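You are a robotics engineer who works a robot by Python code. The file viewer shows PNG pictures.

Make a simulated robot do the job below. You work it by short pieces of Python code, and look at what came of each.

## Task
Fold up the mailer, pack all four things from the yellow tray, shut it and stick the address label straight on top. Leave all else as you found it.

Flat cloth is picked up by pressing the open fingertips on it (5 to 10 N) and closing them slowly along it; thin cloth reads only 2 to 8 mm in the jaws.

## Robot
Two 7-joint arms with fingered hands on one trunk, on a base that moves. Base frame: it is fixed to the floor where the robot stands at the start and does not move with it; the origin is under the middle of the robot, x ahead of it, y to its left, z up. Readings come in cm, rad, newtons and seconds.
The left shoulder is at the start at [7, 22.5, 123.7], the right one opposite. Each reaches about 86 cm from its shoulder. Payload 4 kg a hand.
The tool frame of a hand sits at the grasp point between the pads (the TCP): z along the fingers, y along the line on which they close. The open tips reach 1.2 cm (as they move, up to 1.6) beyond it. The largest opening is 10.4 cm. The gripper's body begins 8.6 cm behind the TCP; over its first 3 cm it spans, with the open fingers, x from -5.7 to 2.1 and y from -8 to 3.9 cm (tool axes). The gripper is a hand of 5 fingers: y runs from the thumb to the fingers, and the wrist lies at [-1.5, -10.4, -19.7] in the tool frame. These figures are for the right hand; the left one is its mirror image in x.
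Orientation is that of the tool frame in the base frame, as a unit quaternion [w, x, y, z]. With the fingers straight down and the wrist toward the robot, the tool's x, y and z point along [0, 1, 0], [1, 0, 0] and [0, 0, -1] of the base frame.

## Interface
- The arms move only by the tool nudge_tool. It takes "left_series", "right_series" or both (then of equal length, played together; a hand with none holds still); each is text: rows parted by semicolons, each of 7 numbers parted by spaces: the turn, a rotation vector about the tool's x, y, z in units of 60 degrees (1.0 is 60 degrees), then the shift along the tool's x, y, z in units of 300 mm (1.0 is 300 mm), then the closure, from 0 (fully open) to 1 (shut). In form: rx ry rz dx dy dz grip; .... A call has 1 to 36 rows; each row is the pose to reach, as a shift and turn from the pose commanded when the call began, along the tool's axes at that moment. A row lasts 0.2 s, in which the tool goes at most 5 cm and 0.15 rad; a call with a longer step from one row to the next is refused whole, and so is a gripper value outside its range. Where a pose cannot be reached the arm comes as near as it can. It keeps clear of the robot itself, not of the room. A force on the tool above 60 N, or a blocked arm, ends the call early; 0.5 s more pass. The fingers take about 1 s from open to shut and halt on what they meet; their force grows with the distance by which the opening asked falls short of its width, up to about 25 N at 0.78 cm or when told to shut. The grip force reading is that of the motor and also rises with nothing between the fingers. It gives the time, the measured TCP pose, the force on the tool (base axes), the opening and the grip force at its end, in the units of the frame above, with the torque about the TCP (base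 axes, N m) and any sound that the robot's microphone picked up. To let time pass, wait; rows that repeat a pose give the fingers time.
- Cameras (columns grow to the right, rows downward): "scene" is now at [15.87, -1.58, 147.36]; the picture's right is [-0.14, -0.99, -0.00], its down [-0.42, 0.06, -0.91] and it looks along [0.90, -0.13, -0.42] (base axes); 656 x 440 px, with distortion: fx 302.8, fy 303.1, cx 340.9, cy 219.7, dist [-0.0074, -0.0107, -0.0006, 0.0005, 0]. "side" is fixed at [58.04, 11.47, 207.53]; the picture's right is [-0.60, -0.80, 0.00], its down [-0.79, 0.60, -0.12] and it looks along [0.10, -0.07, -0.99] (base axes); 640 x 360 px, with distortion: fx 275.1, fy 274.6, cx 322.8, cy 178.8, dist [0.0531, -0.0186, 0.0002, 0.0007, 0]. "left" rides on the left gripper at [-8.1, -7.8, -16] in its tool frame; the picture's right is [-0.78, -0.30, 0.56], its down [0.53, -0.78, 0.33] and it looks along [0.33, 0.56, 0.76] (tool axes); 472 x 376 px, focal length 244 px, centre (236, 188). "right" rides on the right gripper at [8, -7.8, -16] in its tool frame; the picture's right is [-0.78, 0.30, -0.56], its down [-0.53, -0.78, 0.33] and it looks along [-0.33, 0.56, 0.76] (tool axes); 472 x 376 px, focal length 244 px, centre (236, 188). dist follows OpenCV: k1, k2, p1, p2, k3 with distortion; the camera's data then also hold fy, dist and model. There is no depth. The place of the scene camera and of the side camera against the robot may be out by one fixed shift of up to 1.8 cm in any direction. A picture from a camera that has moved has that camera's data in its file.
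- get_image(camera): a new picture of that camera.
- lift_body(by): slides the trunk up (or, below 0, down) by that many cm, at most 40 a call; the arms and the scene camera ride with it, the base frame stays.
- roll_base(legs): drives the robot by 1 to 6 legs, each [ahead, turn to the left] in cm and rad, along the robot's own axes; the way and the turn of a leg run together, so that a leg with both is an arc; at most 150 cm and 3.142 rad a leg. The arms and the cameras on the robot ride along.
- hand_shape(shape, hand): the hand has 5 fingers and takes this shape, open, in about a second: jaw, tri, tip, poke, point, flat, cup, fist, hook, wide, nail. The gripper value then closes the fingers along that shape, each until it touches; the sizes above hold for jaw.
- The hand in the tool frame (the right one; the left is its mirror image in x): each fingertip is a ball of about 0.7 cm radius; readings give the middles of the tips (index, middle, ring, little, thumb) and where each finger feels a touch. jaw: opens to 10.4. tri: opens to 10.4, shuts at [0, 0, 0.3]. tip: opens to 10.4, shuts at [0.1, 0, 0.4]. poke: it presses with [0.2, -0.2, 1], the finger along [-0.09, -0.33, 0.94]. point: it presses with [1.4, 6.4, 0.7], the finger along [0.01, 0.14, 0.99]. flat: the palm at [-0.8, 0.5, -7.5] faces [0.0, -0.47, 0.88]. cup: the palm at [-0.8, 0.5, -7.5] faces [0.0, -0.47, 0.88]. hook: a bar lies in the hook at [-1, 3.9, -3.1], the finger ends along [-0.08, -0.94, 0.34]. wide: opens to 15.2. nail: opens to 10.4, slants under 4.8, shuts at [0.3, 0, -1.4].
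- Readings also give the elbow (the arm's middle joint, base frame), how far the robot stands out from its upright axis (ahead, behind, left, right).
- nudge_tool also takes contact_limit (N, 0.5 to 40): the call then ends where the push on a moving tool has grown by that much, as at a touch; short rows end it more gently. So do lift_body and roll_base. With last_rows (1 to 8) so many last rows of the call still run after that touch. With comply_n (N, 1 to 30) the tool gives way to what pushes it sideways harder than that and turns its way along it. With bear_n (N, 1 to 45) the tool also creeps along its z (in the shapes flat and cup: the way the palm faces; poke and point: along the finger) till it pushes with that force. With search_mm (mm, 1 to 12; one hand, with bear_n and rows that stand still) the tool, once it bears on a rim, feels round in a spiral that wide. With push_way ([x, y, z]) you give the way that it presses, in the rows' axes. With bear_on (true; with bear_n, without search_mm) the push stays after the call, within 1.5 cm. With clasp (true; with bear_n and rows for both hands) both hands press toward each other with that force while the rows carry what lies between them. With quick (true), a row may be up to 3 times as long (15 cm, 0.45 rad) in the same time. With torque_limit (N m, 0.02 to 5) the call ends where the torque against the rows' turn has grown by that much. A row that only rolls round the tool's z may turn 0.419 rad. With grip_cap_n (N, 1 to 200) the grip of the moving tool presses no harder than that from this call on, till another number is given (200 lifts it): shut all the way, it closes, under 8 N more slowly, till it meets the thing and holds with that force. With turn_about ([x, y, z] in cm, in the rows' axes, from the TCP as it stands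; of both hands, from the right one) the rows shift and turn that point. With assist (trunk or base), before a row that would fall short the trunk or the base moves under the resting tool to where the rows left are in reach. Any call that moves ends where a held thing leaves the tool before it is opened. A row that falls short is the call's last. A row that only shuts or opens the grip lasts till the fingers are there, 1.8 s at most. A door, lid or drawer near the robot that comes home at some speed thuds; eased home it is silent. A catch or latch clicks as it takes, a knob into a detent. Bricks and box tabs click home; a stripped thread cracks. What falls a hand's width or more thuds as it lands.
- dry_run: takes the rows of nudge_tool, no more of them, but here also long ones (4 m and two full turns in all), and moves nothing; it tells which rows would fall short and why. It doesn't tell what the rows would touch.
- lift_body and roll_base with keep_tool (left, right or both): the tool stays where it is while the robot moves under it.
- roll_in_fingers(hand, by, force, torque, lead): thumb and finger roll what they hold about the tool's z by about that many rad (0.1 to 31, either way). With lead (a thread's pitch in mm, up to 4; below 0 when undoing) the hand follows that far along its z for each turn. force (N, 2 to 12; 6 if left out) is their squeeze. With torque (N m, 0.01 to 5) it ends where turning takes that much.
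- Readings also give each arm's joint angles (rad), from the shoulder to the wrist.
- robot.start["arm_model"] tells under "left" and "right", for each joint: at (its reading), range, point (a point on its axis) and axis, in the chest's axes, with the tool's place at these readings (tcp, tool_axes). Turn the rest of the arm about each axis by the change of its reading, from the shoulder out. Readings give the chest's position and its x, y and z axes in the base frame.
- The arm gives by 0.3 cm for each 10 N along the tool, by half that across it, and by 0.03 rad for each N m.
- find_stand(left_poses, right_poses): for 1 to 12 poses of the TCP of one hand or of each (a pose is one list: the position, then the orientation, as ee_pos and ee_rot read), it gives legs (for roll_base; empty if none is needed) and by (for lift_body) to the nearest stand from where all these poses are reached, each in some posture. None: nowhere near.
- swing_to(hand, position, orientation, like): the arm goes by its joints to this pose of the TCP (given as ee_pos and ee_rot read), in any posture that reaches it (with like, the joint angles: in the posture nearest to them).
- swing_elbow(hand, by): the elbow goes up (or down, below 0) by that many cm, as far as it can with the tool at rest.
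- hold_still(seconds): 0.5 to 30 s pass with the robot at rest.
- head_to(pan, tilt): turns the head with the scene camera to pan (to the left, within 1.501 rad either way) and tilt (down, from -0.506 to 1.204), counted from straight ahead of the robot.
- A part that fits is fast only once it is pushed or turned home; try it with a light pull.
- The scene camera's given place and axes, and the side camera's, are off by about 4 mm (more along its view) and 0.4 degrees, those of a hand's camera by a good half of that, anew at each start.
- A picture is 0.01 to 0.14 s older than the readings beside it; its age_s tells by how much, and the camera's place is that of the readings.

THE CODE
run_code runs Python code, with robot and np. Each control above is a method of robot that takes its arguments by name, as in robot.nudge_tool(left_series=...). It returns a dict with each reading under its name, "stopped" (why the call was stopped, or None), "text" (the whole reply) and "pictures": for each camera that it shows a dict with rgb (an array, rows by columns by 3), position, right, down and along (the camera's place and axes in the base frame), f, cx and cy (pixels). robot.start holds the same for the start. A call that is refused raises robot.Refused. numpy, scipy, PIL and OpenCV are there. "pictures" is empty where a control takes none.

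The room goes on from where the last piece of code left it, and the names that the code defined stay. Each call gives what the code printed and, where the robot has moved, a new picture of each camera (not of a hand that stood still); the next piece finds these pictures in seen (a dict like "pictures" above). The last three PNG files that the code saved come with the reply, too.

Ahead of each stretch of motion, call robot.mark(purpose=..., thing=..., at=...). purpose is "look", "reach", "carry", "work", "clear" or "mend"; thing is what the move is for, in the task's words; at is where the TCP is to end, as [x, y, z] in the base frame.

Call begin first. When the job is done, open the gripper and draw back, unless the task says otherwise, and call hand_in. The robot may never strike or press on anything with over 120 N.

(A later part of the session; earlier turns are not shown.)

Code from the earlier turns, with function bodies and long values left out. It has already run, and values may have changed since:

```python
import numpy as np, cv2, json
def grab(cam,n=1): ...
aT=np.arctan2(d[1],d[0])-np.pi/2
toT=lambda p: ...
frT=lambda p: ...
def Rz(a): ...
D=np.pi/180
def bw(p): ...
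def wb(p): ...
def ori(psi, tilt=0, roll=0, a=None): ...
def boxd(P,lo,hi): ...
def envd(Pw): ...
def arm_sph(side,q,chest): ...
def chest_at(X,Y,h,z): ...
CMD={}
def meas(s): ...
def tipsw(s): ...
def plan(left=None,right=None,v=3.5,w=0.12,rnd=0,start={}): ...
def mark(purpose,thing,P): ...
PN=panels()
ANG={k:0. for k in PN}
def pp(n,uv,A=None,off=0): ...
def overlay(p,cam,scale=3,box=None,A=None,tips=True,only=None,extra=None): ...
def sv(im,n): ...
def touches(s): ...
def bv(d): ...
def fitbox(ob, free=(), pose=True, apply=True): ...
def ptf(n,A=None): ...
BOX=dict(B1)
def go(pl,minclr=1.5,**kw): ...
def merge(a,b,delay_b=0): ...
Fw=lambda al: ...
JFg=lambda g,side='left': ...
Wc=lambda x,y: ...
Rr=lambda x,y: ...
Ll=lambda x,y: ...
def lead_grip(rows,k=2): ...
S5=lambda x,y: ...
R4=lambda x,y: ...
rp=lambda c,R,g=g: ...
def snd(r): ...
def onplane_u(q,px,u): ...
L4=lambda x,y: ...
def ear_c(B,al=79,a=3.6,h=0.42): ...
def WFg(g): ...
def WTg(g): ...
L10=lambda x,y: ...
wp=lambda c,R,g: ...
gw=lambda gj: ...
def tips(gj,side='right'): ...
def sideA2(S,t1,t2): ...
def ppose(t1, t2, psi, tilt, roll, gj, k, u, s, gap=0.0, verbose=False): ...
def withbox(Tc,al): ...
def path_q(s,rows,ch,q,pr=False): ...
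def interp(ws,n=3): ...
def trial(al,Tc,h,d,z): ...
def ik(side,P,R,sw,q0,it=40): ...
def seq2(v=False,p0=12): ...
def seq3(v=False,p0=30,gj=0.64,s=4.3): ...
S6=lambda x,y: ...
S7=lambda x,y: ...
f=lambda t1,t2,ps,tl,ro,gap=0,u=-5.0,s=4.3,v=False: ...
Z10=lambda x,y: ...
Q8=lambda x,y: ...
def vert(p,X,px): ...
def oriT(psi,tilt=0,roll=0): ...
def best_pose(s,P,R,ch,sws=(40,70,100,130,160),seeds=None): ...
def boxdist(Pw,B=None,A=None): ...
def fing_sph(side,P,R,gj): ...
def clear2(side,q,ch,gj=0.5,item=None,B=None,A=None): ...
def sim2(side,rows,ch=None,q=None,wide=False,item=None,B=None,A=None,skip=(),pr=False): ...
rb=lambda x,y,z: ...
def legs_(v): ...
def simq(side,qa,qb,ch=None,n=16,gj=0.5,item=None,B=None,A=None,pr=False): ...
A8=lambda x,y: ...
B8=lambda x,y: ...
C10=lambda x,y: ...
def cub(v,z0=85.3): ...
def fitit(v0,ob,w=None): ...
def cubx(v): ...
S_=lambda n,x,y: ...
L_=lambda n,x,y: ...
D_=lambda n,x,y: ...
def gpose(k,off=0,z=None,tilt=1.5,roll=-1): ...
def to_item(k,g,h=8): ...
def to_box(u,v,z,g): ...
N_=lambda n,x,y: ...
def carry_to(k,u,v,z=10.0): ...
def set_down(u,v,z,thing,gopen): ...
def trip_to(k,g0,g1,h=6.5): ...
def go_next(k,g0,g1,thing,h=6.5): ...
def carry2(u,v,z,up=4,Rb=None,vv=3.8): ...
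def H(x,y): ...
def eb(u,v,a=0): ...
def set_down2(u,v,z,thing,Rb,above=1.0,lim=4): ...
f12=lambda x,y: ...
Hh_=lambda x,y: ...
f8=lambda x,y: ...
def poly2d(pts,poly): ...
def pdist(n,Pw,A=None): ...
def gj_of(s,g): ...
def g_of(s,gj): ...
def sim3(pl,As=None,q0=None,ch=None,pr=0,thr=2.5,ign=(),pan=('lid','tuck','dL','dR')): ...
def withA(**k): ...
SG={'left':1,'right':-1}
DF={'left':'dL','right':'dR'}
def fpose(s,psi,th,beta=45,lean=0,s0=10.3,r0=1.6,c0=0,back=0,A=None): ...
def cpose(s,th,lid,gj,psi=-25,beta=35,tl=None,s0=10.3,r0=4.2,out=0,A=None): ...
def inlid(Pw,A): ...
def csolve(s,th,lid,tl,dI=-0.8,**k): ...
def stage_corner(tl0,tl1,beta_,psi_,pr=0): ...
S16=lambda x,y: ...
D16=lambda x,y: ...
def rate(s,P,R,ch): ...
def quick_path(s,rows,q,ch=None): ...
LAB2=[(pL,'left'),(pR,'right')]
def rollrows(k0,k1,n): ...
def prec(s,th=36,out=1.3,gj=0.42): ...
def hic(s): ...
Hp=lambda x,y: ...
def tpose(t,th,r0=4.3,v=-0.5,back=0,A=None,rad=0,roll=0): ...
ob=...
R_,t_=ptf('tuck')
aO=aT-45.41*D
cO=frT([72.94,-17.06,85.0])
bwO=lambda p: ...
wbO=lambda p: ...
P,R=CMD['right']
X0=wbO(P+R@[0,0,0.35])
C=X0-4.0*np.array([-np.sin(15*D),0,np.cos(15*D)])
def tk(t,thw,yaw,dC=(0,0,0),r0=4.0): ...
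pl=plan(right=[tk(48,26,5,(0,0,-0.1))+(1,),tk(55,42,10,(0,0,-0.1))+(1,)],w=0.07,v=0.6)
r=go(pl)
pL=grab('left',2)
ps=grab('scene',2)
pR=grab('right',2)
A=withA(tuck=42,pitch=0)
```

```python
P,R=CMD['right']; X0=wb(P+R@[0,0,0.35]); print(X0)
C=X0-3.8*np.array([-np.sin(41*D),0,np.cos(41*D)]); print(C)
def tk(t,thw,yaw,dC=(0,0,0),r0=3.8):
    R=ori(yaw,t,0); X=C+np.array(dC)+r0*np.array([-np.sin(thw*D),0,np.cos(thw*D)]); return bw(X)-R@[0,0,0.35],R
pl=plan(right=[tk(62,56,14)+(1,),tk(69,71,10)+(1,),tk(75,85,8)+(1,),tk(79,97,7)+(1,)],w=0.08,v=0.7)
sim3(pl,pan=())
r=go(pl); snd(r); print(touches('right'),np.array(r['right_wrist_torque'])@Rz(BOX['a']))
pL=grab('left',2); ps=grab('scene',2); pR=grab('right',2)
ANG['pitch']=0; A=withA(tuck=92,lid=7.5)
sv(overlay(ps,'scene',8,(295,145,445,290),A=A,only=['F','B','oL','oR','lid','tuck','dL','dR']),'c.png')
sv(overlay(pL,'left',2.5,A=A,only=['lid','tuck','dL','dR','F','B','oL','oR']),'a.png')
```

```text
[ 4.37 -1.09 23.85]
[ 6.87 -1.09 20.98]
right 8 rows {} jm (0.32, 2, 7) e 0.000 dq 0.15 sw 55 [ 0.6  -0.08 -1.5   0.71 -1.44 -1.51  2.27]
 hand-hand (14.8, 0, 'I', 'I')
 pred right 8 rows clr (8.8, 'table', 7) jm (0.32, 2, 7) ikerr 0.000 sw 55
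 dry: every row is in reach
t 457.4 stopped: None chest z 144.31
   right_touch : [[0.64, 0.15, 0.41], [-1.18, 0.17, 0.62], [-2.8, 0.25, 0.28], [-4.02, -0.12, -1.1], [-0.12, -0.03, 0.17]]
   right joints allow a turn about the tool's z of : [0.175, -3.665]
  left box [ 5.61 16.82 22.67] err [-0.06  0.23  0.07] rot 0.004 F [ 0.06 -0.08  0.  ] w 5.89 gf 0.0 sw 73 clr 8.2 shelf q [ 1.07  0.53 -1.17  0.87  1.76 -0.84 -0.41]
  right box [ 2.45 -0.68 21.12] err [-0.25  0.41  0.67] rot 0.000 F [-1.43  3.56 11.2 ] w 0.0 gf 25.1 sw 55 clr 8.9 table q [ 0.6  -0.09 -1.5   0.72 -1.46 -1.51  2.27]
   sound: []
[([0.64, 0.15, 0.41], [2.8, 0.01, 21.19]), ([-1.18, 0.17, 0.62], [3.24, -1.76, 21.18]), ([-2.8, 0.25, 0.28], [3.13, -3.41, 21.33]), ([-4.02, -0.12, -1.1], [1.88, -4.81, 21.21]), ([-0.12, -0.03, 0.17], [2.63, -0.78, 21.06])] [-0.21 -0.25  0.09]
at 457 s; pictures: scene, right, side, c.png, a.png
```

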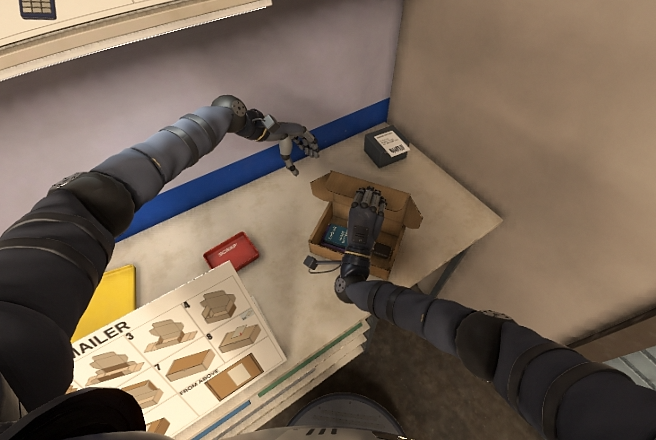

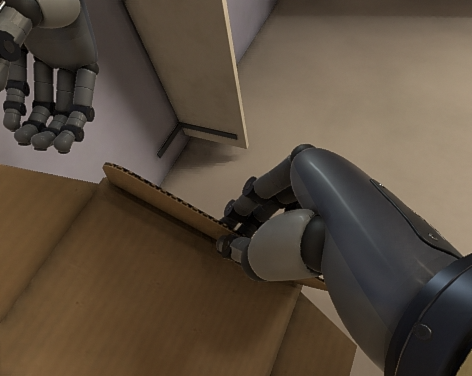

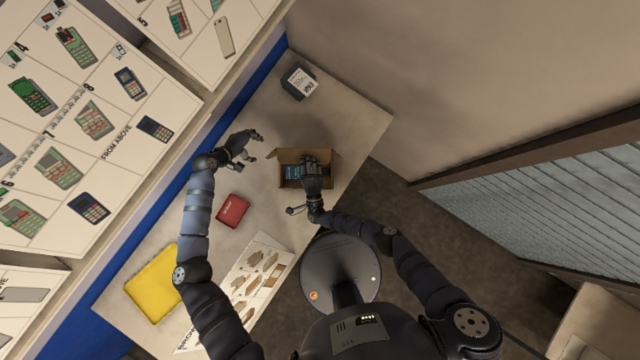

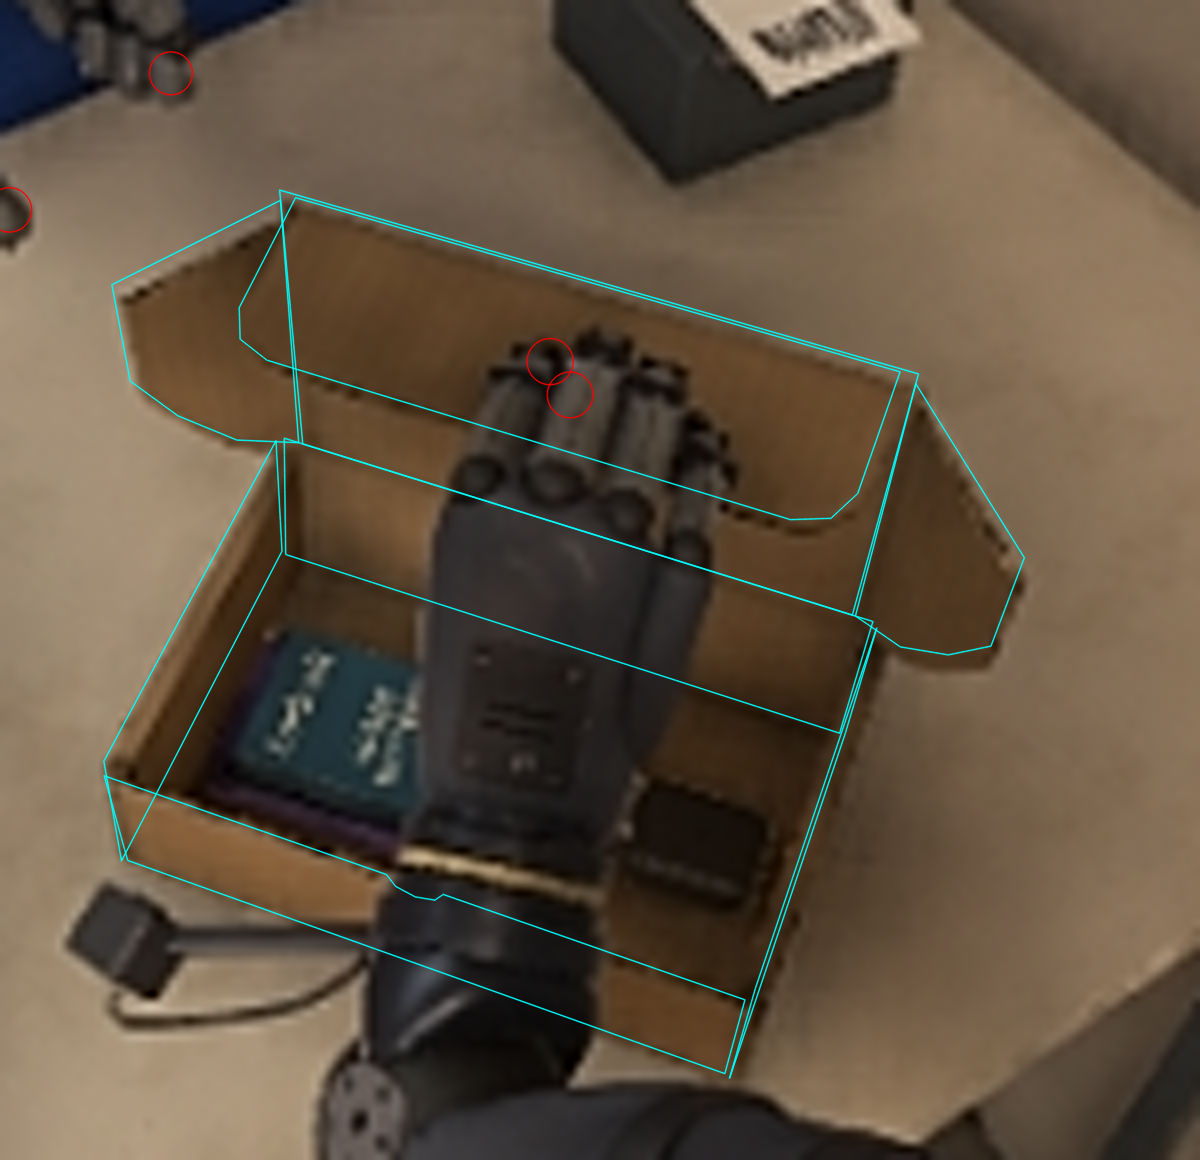

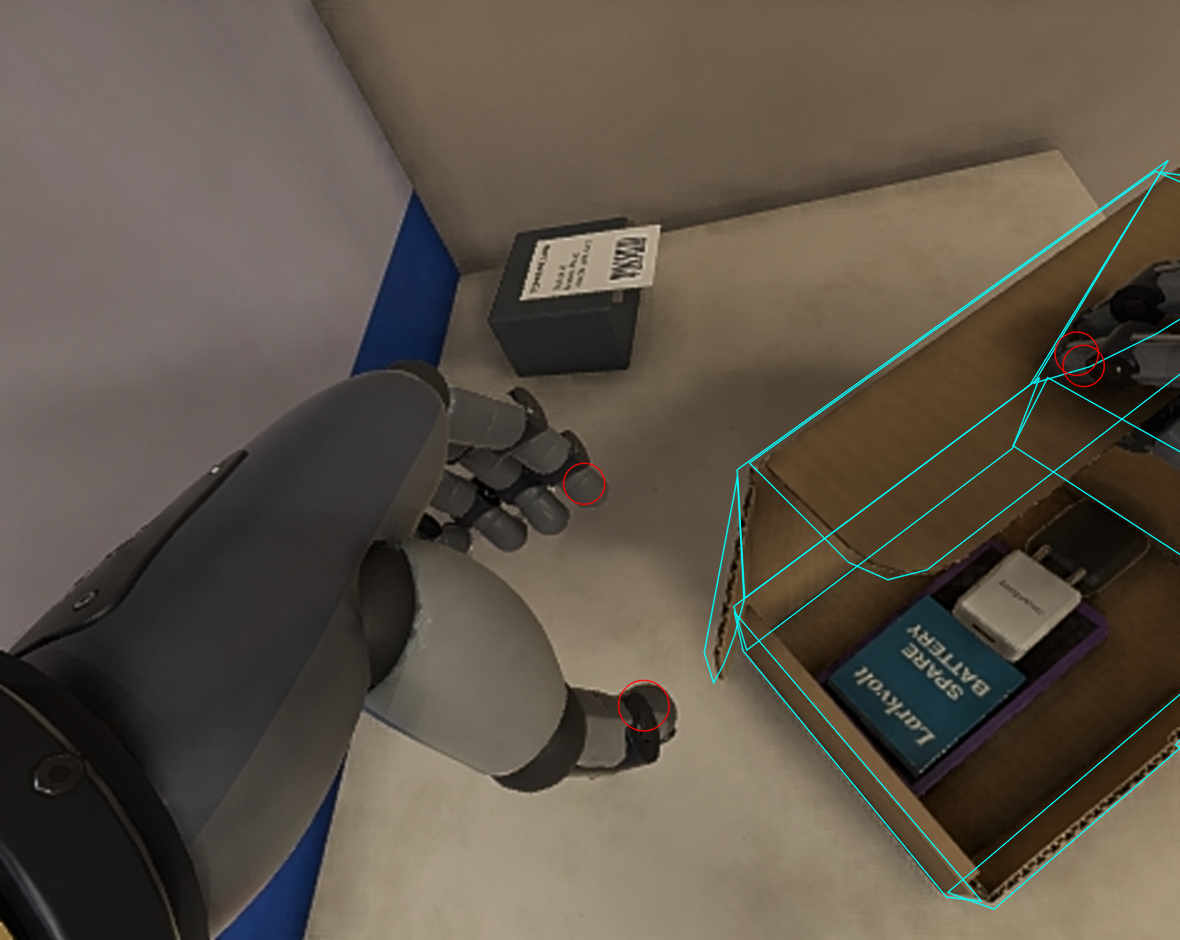

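```python
BOX['c']=BOX['c']+bv([-0.25,-0.2,0]); ANG['lid']=5; ANG['tuck']=45
def cpose(s,th,lid,gj,psi=-25,beta=35,tl=None,s0=10.3,r0=4.2,out=0,A=None):
    A=dict(A or ANG); sg=SG[s]; n=DF[s]; A[n]=th; A['lid']=lid; Rl,_=ptf('lid',A if tl is None else dict(A,lid=tl,B=85.7))
    sh,vh,chh=Rl[:,0],Rl[:,1]*sg,Rl[:,2]
    y=-chh*np.cos(psi*D)+vh*np.sin(psi*D); o=vh*np.cos(psi*D)+chh*np.sin(psi*D); z=-np.cos(beta*D)*sh-np.sin(beta*D)*o
    R=Rz(BOX['a'])@np.c_[np.cross(y,z),y,z]
    X=bw(pp(n,[14.25+s0,sg*(10.55+r0)],A,-0.83-out)[0]); return X-R@tips(gj,s)[4],R
CKs={'left':dict(psi=-25,beta=18,s0=10.7,r0=4.0),'right':dict(psi=-20,beta=22,s0=10.7,r0=4.0)}; TLs={'left':(14,10),'right':(10,15)}
def prec(s,th=39,out=1.2,gj=0.42): return cpose(s,th,ANG['lid'],gj,tl=TLs[s][0],out=out,**CKs[s])+(g_of(s,gj),)
def hic(s): P,R,g=prec(s); return (P+bv([-0.5,SG[s]*3.0,4.5]),R,g)
def corner_rows(seq):
    l0=ANG['lid']
    return {s:[csolve(s,a,l,TLs[s][0]+(TLs[s][1]-TLs[s][0])*(l-l0)/50,dI=-0.8-max(105-a,0)*0.05,**CKs[s]) for a,l in seq] for s in SG},[withA(dL=a,dR=a,lid=l) for a,l in seq]
wr=[tk(77,88,6)+(gw(0.7),),tk(66,62,3,r0=4.6)+(gw(0.5),),tk(56,50,0,r0=8.5)+(gw(0.5),),(bw([1.5,-11,28.5]),ori(5,35,12),gw(0.45)),hic('right'),prec('right')]
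pa=plan(right=wr,v=2.8,w=0.11,rnd=1.2); pb_=plan(left=[hic('left'),prec('left')],v=1.5,rnd=1.2); pl=merge(pa,pb_,len(pa['right'])-len(pb_['left']))
n=len(pl['right']); q=sim3(pl,[withA(tuck=max(45,88-8*i)) for i in range(n)],pr=3)
l0=ANG['lid']; seq=[(a,l0) for a in np.linspace(39,105,6)]+[(105,l) for l in np.linspace(l0,54,10)[1:]]
pc,As=corner_rows(seq); q=sim3(pc,As,q,pr=3,ign=[(d,'T') for d in('dL','dR')]+[('lid','I')])
```

```text
l 0 [ 5.9 16.8 22.6] [ 1.07  0.54 -1.17  0.89  1.76 -0.83 -0.4 ] sw 73 {}
   r 0 [ 2.9 -1.  20.8] [ 0.59 -0.07 -1.48  0.75 -1.44 -1.51  2.24] sw 55 {'tuck': (0.1, 'I')}
   l 3 [ 5.9 16.8 22.6] [ 1.07  0.54 -1.17  0.89  1.76 -0.83 -0.4 ] sw 73 {}
   r 3 [ 1.9 -1.1 24. ] [ 0.57  0.05 -1.35  1.22 -1.22 -1.43  1.82] sw 45 {'tuck': (2.1, 'T')}
   l 6 [ 5.9 16.8 22.6] [ 1.07  0.54 -1.17  0.89  1.76 -0.83 -0.4 ] sw 73 {}
   r 6 [ 0.6 -5.  27.4] [ 0.52  0.24 -1.2   1.69 -0.89 -1.37  1.51] sw 41 {}
   l 9 [ 5.9 16.8 22.6] [ 1.07  0.54 -1.17  0.89  1.76 -0.83 -0.4 ] sw 73 {}
   r 9 [  2.  -11.4  28.1] [ 0.53  0.54 -1.04  1.96 -0.39 -1.17  1.42] sw 51 {}
   l 12 [ 8.9 16.4 22.9] [ 1.1   0.41 -1.1   0.66  1.82 -0.88 -0.74] sw 67 {}
   r 12 [  6.3 -14.4  25.1] [ 0.68  0.69 -1.02  1.79  0.21 -0.88  1.23] sw 64 {}
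   l 15 [ 9.8 14.3 19.8] [ 1.09  0.3  -1.08  0.51  1.84 -0.85 -0.87] sw 65 {'dL': (1.7, 'T')}
   r 15 [  9.8 -15.7  21.1] [ 0.87  0.69 -1.16  1.46  0.81 -0.67  0.84] sw 72 {}
   l 17 [10.  13.4 18.4] [ 1.08  0.26 -1.07  0.44  1.85 -0.84 -0.92] sw 64 {'dL': (1.2, 'T')}
   r 17 [ 10.1 -13.7  18.2] [ 0.85  0.6  -1.17  1.36  0.77 -0.62  0.83] sw 71 {'dR': (1.1, 'T')}
right 18 rows {'lid': (3.0, 0, 'M'), 'tuck': (0.1, 0, 'I'), 'dR': (1.1, 17, 'T')} jm (0.33, 2, 0) e 0.001 dq 0.28 sw 71 [ 0.85  0.6  -1.17  1.36  0.77 -0.62  0.83]
left 18 rows {'lid': (3.7, 17, 'T'), 'tuck': (4.9, 0, 'I'), 'dL': (1.2, 17, 'T')} jm (0.41, 4, 17) e 0.001 dq 0.16 sw 64 [ 1.08  0.26 -1.07  0.44  1.85 -0.84 -0.92]
 hand-hand (15.2, 0, 'I', 'I')
   l 0 [ 8.8 12.8 18.4] [ 1.04  0.34 -1.1   0.63  1.82 -0.79 -0.8 ] sw 66 {'dL': (0.2, 'Tip')}
   r 0 [  8.8 -13.1  18.1] [ 0.83  0.61 -1.16  1.41  0.71 -0.64  0.89] sw 70 {'dR': (0.3, 'Tip')}
   l 3 [ 6.9 10.8 18.3] [ 1.    0.43 -1.16  0.86  1.75 -0.72 -0.63] sw 70 {'lid': (2.0, 'Ip'), 'tuck': (2.0, 'Ip'), 'dL': (0.7, 'Tip')}
   r 3 [  6.8 -11.1  18.1] [ 0.8   0.58 -1.15  1.46  0.61 -0.69  0.97] sw 67 {'lid': (1.9, 'M'), 'tuck': (2.3, 'Ip'), 'dR': (0.8, 'Tip')}
   l 6 [ 5.   9.2 17.7] [ 0.97  0.48 -1.21  0.99  1.69 -0.67 -0.51] sw 72 {'lid': (0.7, 'M'), 'tuck': (1.1, 'Ip'), 'dL': (0.9, 'Tip')}
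   r 6 [ 5.  -9.5 17.6] [ 0.76  0.55 -1.14  1.5   0.51 -0.73  1.04] sw 65 {'lid': (0.5, 'M'), 'tuck': (1.4, 'Ip'), 'dR': (1.0, 'M')}
   l 9 [ 2.5  9.1 15.8] [ 0.92  0.53 -1.23  1.07  1.67 -0.64 -0.47] sw 74 {'lid': (0.5, 'M'), 'tuck': (0.9, 'thenar'), 'dL': (0.6, 'Tip')}
   r 9 [ 2.5 -9.4 15.8] [ 0.67  0.55 -1.13  1.56  0.36 -0.72  1.12] sw 63 {'lid': (0.3, 'M'), 'tuck': (1.3, 'thenar'), 'dR': (0.8, 'Tip')}
   l 12 [ 0.9  9.  13.2] [ 0.88  0.53 -1.24  1.06  1.67 -0.62 -0.49] sw 75 {'lid': (0.2, 'M'), 'tuck': (0.8, 'Tmc'), 'dL': (0.3, 'Tip')}
   r 12 [ 0.7 -9.3 13.3] [ 0.59  0.54 -1.12  1.56  0.23 -0.69  1.17] sw 61 {'lid': (0.1, 'M'), 'tuck': (1.2, 'Tmc'), 'dR': (0.5, 'Tip')}
   l 14 [ 0.5  8.7 11.2] [ 0.86  0.5  -1.23  1.01  1.69 -0.61 -0.54] sw 74 {'lid': (0.0, 'M'), 'tuck': (0.7, 'Tmc'), 'dL': (0.1, 'Tmc')}
   r 14 [ 0.2 -9.2 11.4] [ 0.55  0.51 -1.11  1.52  0.15 -0.66  1.19] sw 59 {'lid': (-0.1, 'M'), 'tuck': (1.1, 'Tmc'), 'dR': (0.4, 'Tip')}
left 15 rows {'board': (5.8, 14, 'fa2'), 'walls': (2.9, 14, 'T'), 'lid': (0.0, 14, 'M'), 'tuck': (0.7, 14, 'Tmc'), 'dL': (0.1, 14, 'Tmc')} jm (0.6, 4, 0) e 0.001 dq 0.19 sw 74 [ 0.86  0.5  -1.23  1.01  1.69 -0.61 -0.54]
right 15 rows {'walls': (2.9, 14, 'T'), 'lid': (-0.1, 14, 'M'), 'tuck': (1.1, 14, 'Tmc'), 'dR': (0.3, 0, 'Tip')} jm (0.91, 2, 14) e 0.001 dq 0.06 sw 59 [ 0.55  0.51 -1.11  1.52  0.15 -0.66  1.19]
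 hand-hand (12.5, 14, 'I', 'I')
at 457 s; pictures: none, as the robot has not moved
```

```python
def bestsw(s,P,R,ch,sws=(10,30,55,80),skip=('holder',)):
    out=[]
    for sw,c,m,q in best_pose(s,P,R,ch,sws=sws):
        C,rr=arm_sph(s,q,ch); d=envd(C); o={k:(v-rr).min() for k,v in d.items() if k not in skip}
        o['table']=(boxd(toT(C[:16]),[56.5,-62,80],[116,79,85.0])-rr[:16]).min()
        el=ch[1].T@(C[5]-ch[0]); o['body']=np.hypot(el[0]+0,el[1])-17-5
        k=min(o,key=o.get); out.append((round(min(o[k],6)/6+min(m,0.5)*2,2),sw,round(float(o[k]),1),k,m))
    return max(out) if out else (-9,)
B0=dict(BOX)
for al in(-56,-42):
    BOX['a']=aT+al*D; res=[]
    for Y in(-22,-16,-10):
        for h in(-35,-20,-5):
            for z in(126,138):
                ch=chest_at(29,Y,h,z)
                for yr in(0,-20):
                    a=bestsw('left',frT([93.3,-48.6,91.8]),oriT(-8+yr,60),ch)
                    if a[0]<0: continue
                    b=bestsw('left',bw([-4.8,0,9.5]),ori(yr,65),ch)
                    if b[0]<0: continue
                    c=bestsw('right',bw([3.5,0,8.3]),oriT(30,10,0),ch)
                    res.append((min(a[0],b[0],c[0]),Y,h,z,yr,a[1:],b[1:],c[1:]))
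    print('alpha',al)
    for x in sorted(res,key=lambda x:-x[0])[:6]: print('  ',x)
BOX.update(B0)
```

```text
alpha -56
   (1.32, -22, -35, 126, 0, (55, 2.6, 'table', 0.6), (55, 3.2, 'board', 0.4), (30, 6.4, 'wall', 0.16))
   (np.float64(1.27), -16, -35, 126, 0, (80, 2.6, 'table', 0.48), (55, 3.2, 'board', 0.37), (55, 5.1, 'wall', 0.37))
   (np.float64(1.22), -22, -35, 138, 0, (80, 2.6, 'table', 0.39), (55, 3.2, 'board', 0.43), (55, 5.3, 'wall', 0.22))
   (np.float64(1.11), -22, -20, 126, -20, (80, 2.6, 'table', 0.55), (30, 0.7, 'board', 0.61), (30, 6.5, 'wall', 0.38))
   (np.float64(1.1), -22, -35, 138, -20, (80, 2.6, 'table', 0.58), (55, 0.6, 'board', 0.51), (55, 5.3, 'wall', 0.22))
   (np.float64(1.07), -22, -35, 126, -20, (80, 2.6, 'table', 0.79), (30, 1.6, 'board', 0.4), (30, 6.4, 'wall', 0.16))
alpha -42
   (np.float64(1.44), -22, -20, 126, -20, (80, 2.6, 'table', 0.55), (30, 2.8, 'board', 0.49), (30, 7.0, 'wall', 0.36))
   (1.38, -22, -35, 138, -20, (80, 2.6, 'table', 0.58), (55, 2.8, 'board', 0.47), (55, 6.0, 'wall', 0.19))
   (np.float64(1.3), -10, -35, 126, -20, (80, 2.6, 'table', 0.52), (30, 2.8, 'board', 0.42), (55, 8.3, 'wall', 0.47))
   (1.26, -22, -35, 126, -20, (80, 2.6, 'table', 0.79), (55, 2.8, 'board', 0.42), (30, 6.4, 'wall', 0.13))
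   (np.float64(1.24), -16, -35, 126, -20, (80, 2.6, 'table', 0.73), (55, 2.8, 'board', 0.39), (55, 5.8, 'wall', 0.35))
   (np.float64(1.12), -16, -35, 138, -20, (80, 2.6, 'table', 0.4), (55, 2.8, 'board', 0.33), (55, 8.0, 'wall', 0.33))
at 457 s; pictures: none, as the robot has not moved
```

```python
wr=[tk(77,88,6)+(gw(0.7),),tk(66,62,3,r0=4.6)+(gw(0.5),),tk(56,50,0,r0=8.5)+(gw(0.5),),(bw([1.5,-11,28.5]),ori(5,35,12),gw(0.45)),hic('right'),prec('right',out=1.5)]
pa=plan(right=wr,v=2.6,w=0.11,rnd=1.2); pb_=plan(left=[hic('left'),prec('left',out=1.5)],v=1.5,rnd=1.2); pl=merge(pa,pb_,len(pa['right'])-len(pb_['left']))
mark('reach','mailer lid with its dust flaps',prec('right')[0])
r=go(pl); snd(r)
pL=grab('left',2); pR=grab('right',2); ps=grab('scene',2)
sv(overlay(ps,'scene',8,(295,145,445,290),only=['F','B','oL','oR','lid','tuck','dL','dR']),'c.png')
sv(overlay(pL,'left',2.5,only=['lid','tuck','dL','dR','F','B','oL','oR']),'a.png'); sv(overlay(pR,'right',2.5,only=['lid','tuck','dL','dR','F','B','oL','oR']),'b.png')
```

```text
pred right 18 rows clr (9.2, 'table', 0) jm (0.33, 2, 0) ikerr 0.001 sw 71
 pred left 18 rows clr (8.0, 'shelf', 12) jm (0.36, 4, 17) ikerr 0.001 sw 63
 dry: every row is in reach
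t 461.4 stopped: None chest z 144.31
   left joints allow a turn about the tool's z of : [0.0, -0.175]
   right joints allow a turn about the tool's z of : [2.094, -0.175]
  left box [10.38 13.48 18.31] err [ 0.17 -0.1  -0.12] rot 0.004 F [ 0.96  0.22 -0.6 ] w 5.89 gf 0.1 sw 61 clr 11.6 shelf q [ 1.09  0.23 -1.03  0.38  1.84 -0.86 -0.96]
  right box [ 10.34 -13.96  18.16] err [-0.05 -0.05 -0.04] rot 0.013 F [ 0.24  0.68 -0.3 ] w 6.09 gf 0.1 sw 70 clr 20.5 wall q [ 0.84  0.6  -1.16  1.35  0.78 -0.63  0.83]
   sound: []
at 461 s; pictures: scene, right, left, side, c.png, a.png, b.png
```

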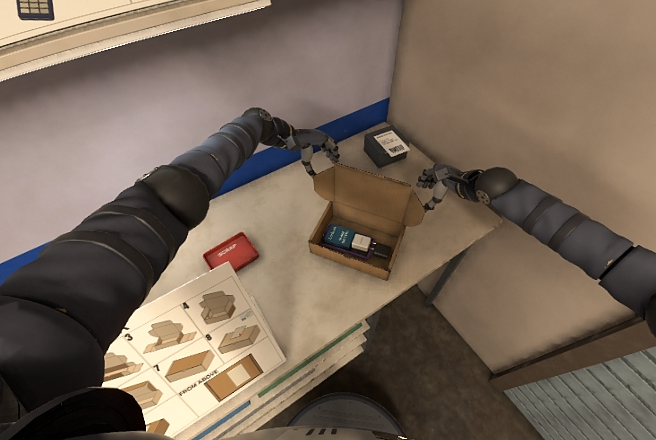

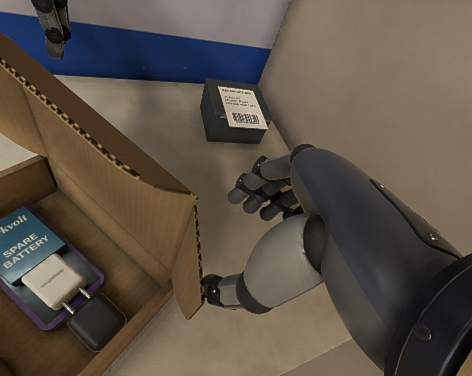

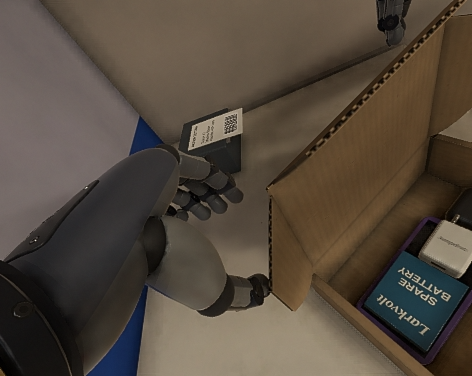

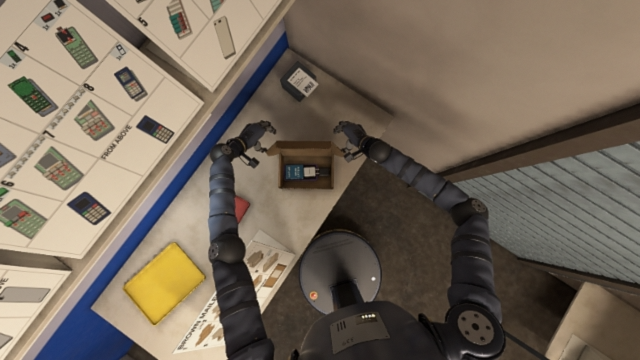

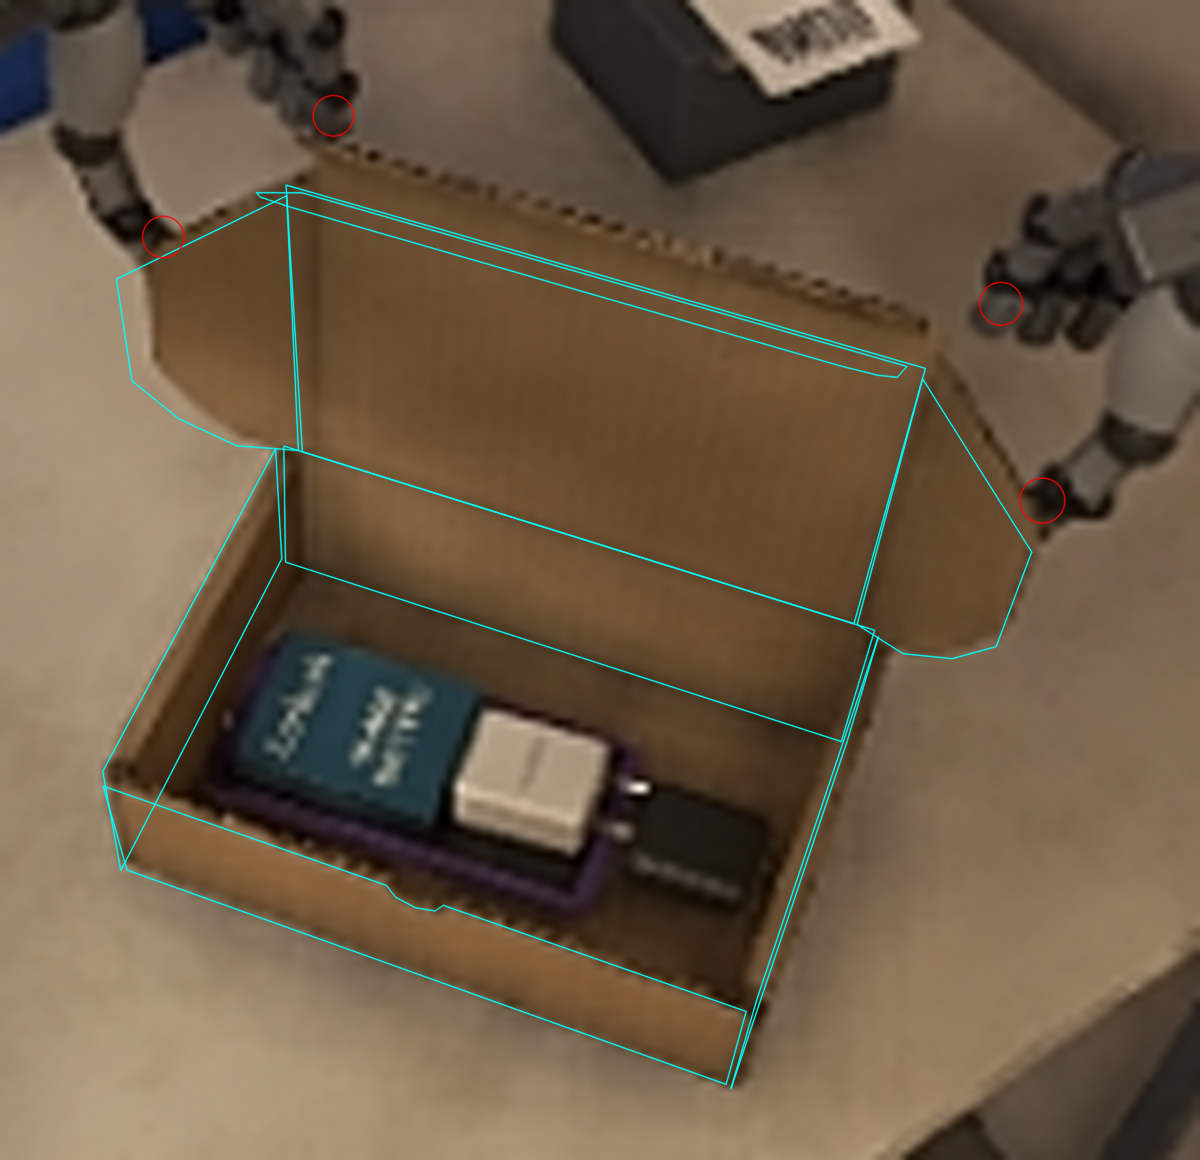

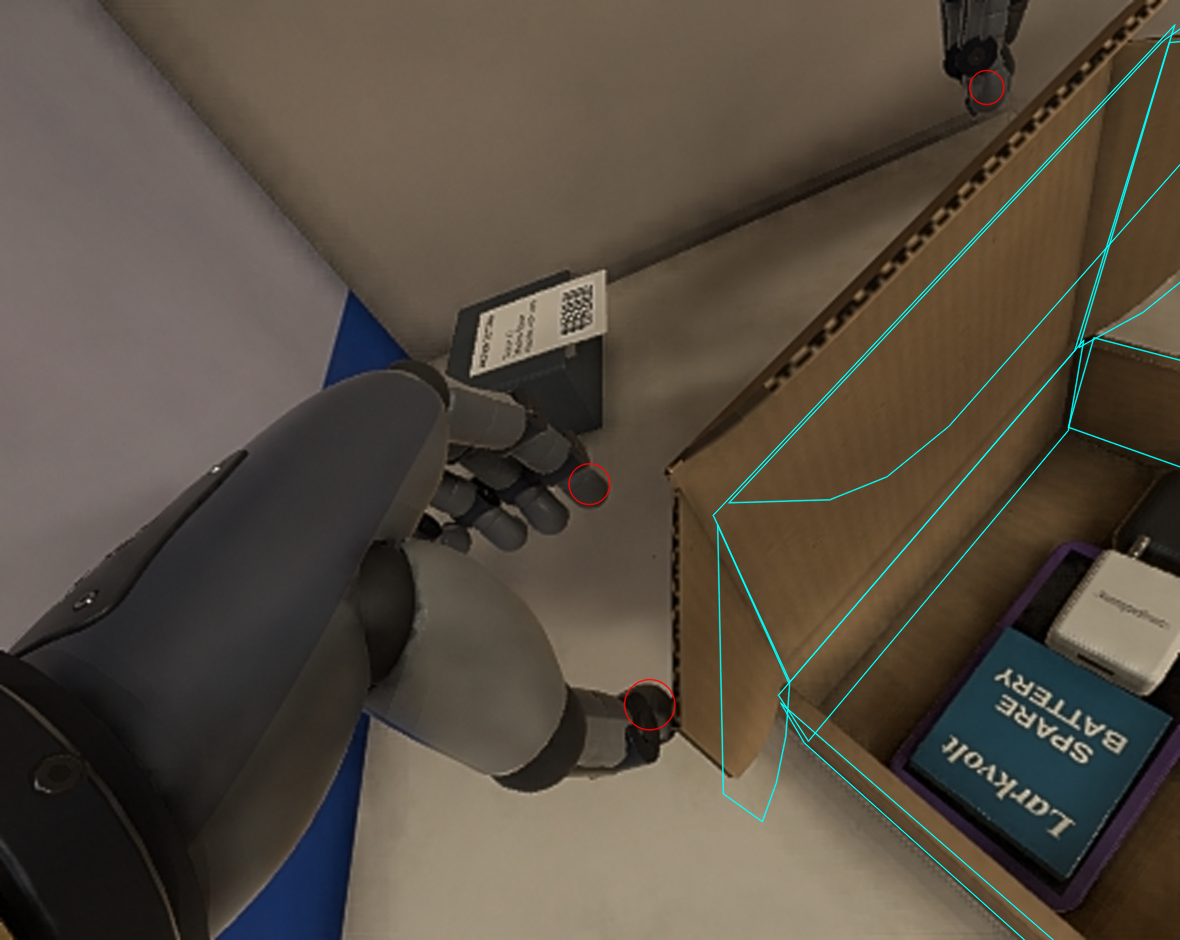

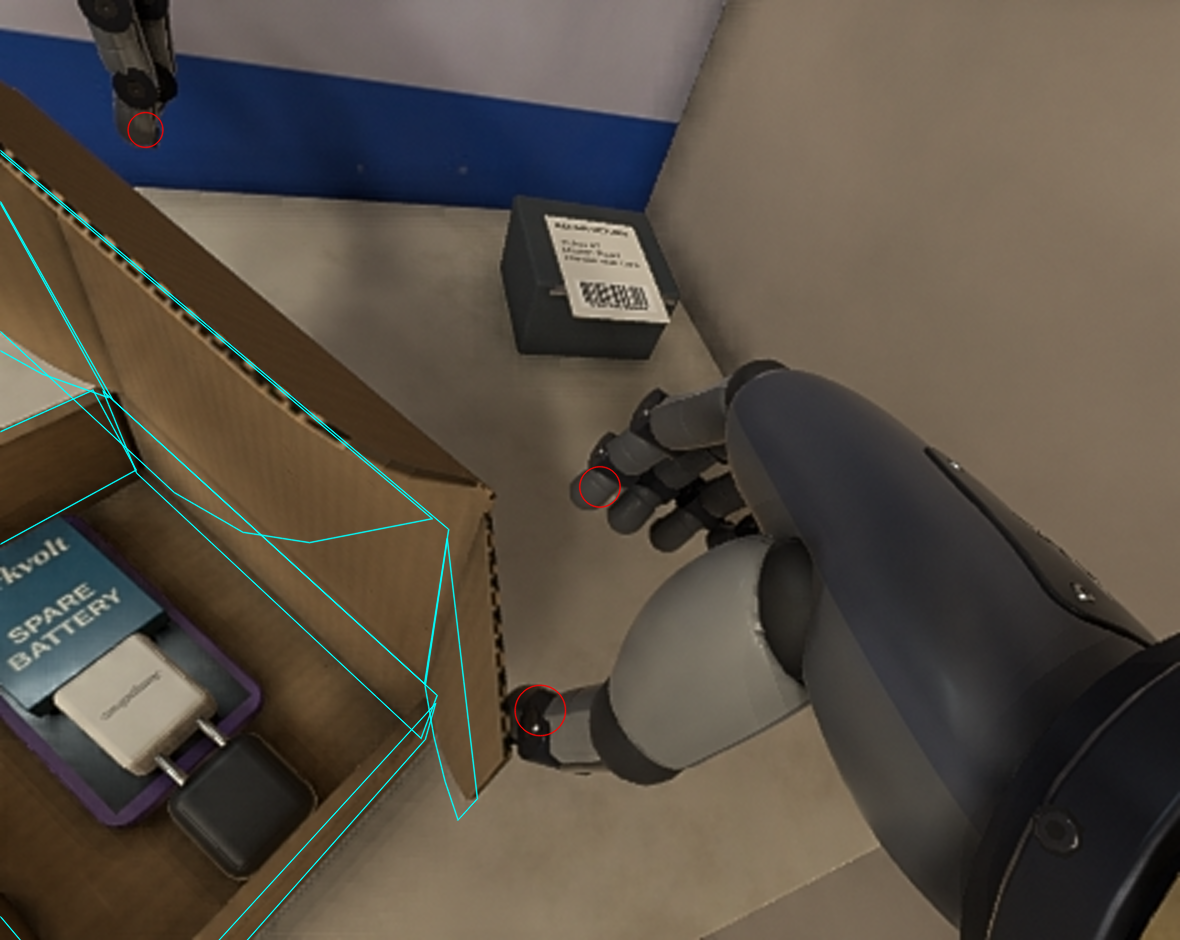

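```python
LAB2.append((pR,'right'))
ob=[(ps,'scene','base',(-7.4,11.5),A8(122,866)),(ps,'scene','base',(-7.4,-11.5),A8(738,1085)),(ps,'scene','F',(-14.2,11.3),A8(108,790)),(ps,'scene','F',(-14.2,-11.3),A8(755,1012)),
(ps,'scene','dL',(20.7,16.45),A8(153,355)),(ps,'scene','lid',(28.5,-10.55),A8(938,345)),
(pL,'left','lid',(28.5,10.55),Hp(668,472)),(pL,'left','dL',(26,16.45),Hp(679,735)),(pL,'left','dL',(20.7,16.45),Hp(730,777)),(pL,'left','B',(14.25,-11.3),Hp(1095,343)),
(pR,'right','lid',(28.5,-10.55),Hp(494,495)),(pR,'right','dR',(26,-16.45),Hp(509,758)),(pR,'right','dR',(20.7,-16.45),Hp(470,798)),(pR,'right','lid',(14.25,-10.55),Hp(425,685)),(pR,'right','lid',(14.25,10.55),Hp(112,393))]
ANG['tuck']=38
fitbox(ob,free=('B','lid','dL','dR'))
sv(overlay(ps,'scene',8,(295,145,445,290),only=['F','B','oL','oR','lid','tuck','dL','dR']),'c.png')
sv(overlay(pL,'left',2.5,only=['lid','tuck','dL','dR','F','B','oL','oR','sL','sR']),'a.png'); sv(overlay(pR,'right',2.5,only=['lid','tuck','dL','dR','F','B','oL','oR','sL','sR']),'b.png')
for s in SG: print(inlid(tipsw(s),ANG).round(2).tolist(), pdist(DF[s],tipsw(s)[4])-0.7, touches(s))
```

```text
centre [76.54  7.7 ] T [ 74.93 -17.44] ang T -56.49 shift [ 0.03 -0.06] {'B': np.float64(85.8), 'lid': np.float64(-1.0), 'dL': np.float64(39.0), 'dR': np.float64(39.6)} res [[0.2, -0.4], [-1.1, 0.2], [-0.3, -1.1], [-1.4, -0.1], [-0.6, -0.1], [0.4, -1.3], [0.6, 2.7], [-1.3, -1.9], [3.1, 3.6], [-3.5, -1.5], [-0.1, 1.1], [0.1, -2.6], [-0.2, 0.7], [-0.1, 0.7], [2.6, 3.0]]
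[[12.16, 1.02, -4.2], [11.81, 2.44, -5.01], [11.86, 3.96, -5.76], [12.81, 5.43, -6.52], [10.37, 4.62, 2.02]] [0.51] None
[[11.83, 1.28, -4.78], [11.3, 2.76, -5.37], [11.19, 4.18, -6.09], [11.9, 6.08, -6.79], [10.53, 4.42, 1.99]] [0.45] None
at 461 s; pictures: c.png, a.png, b.png
```

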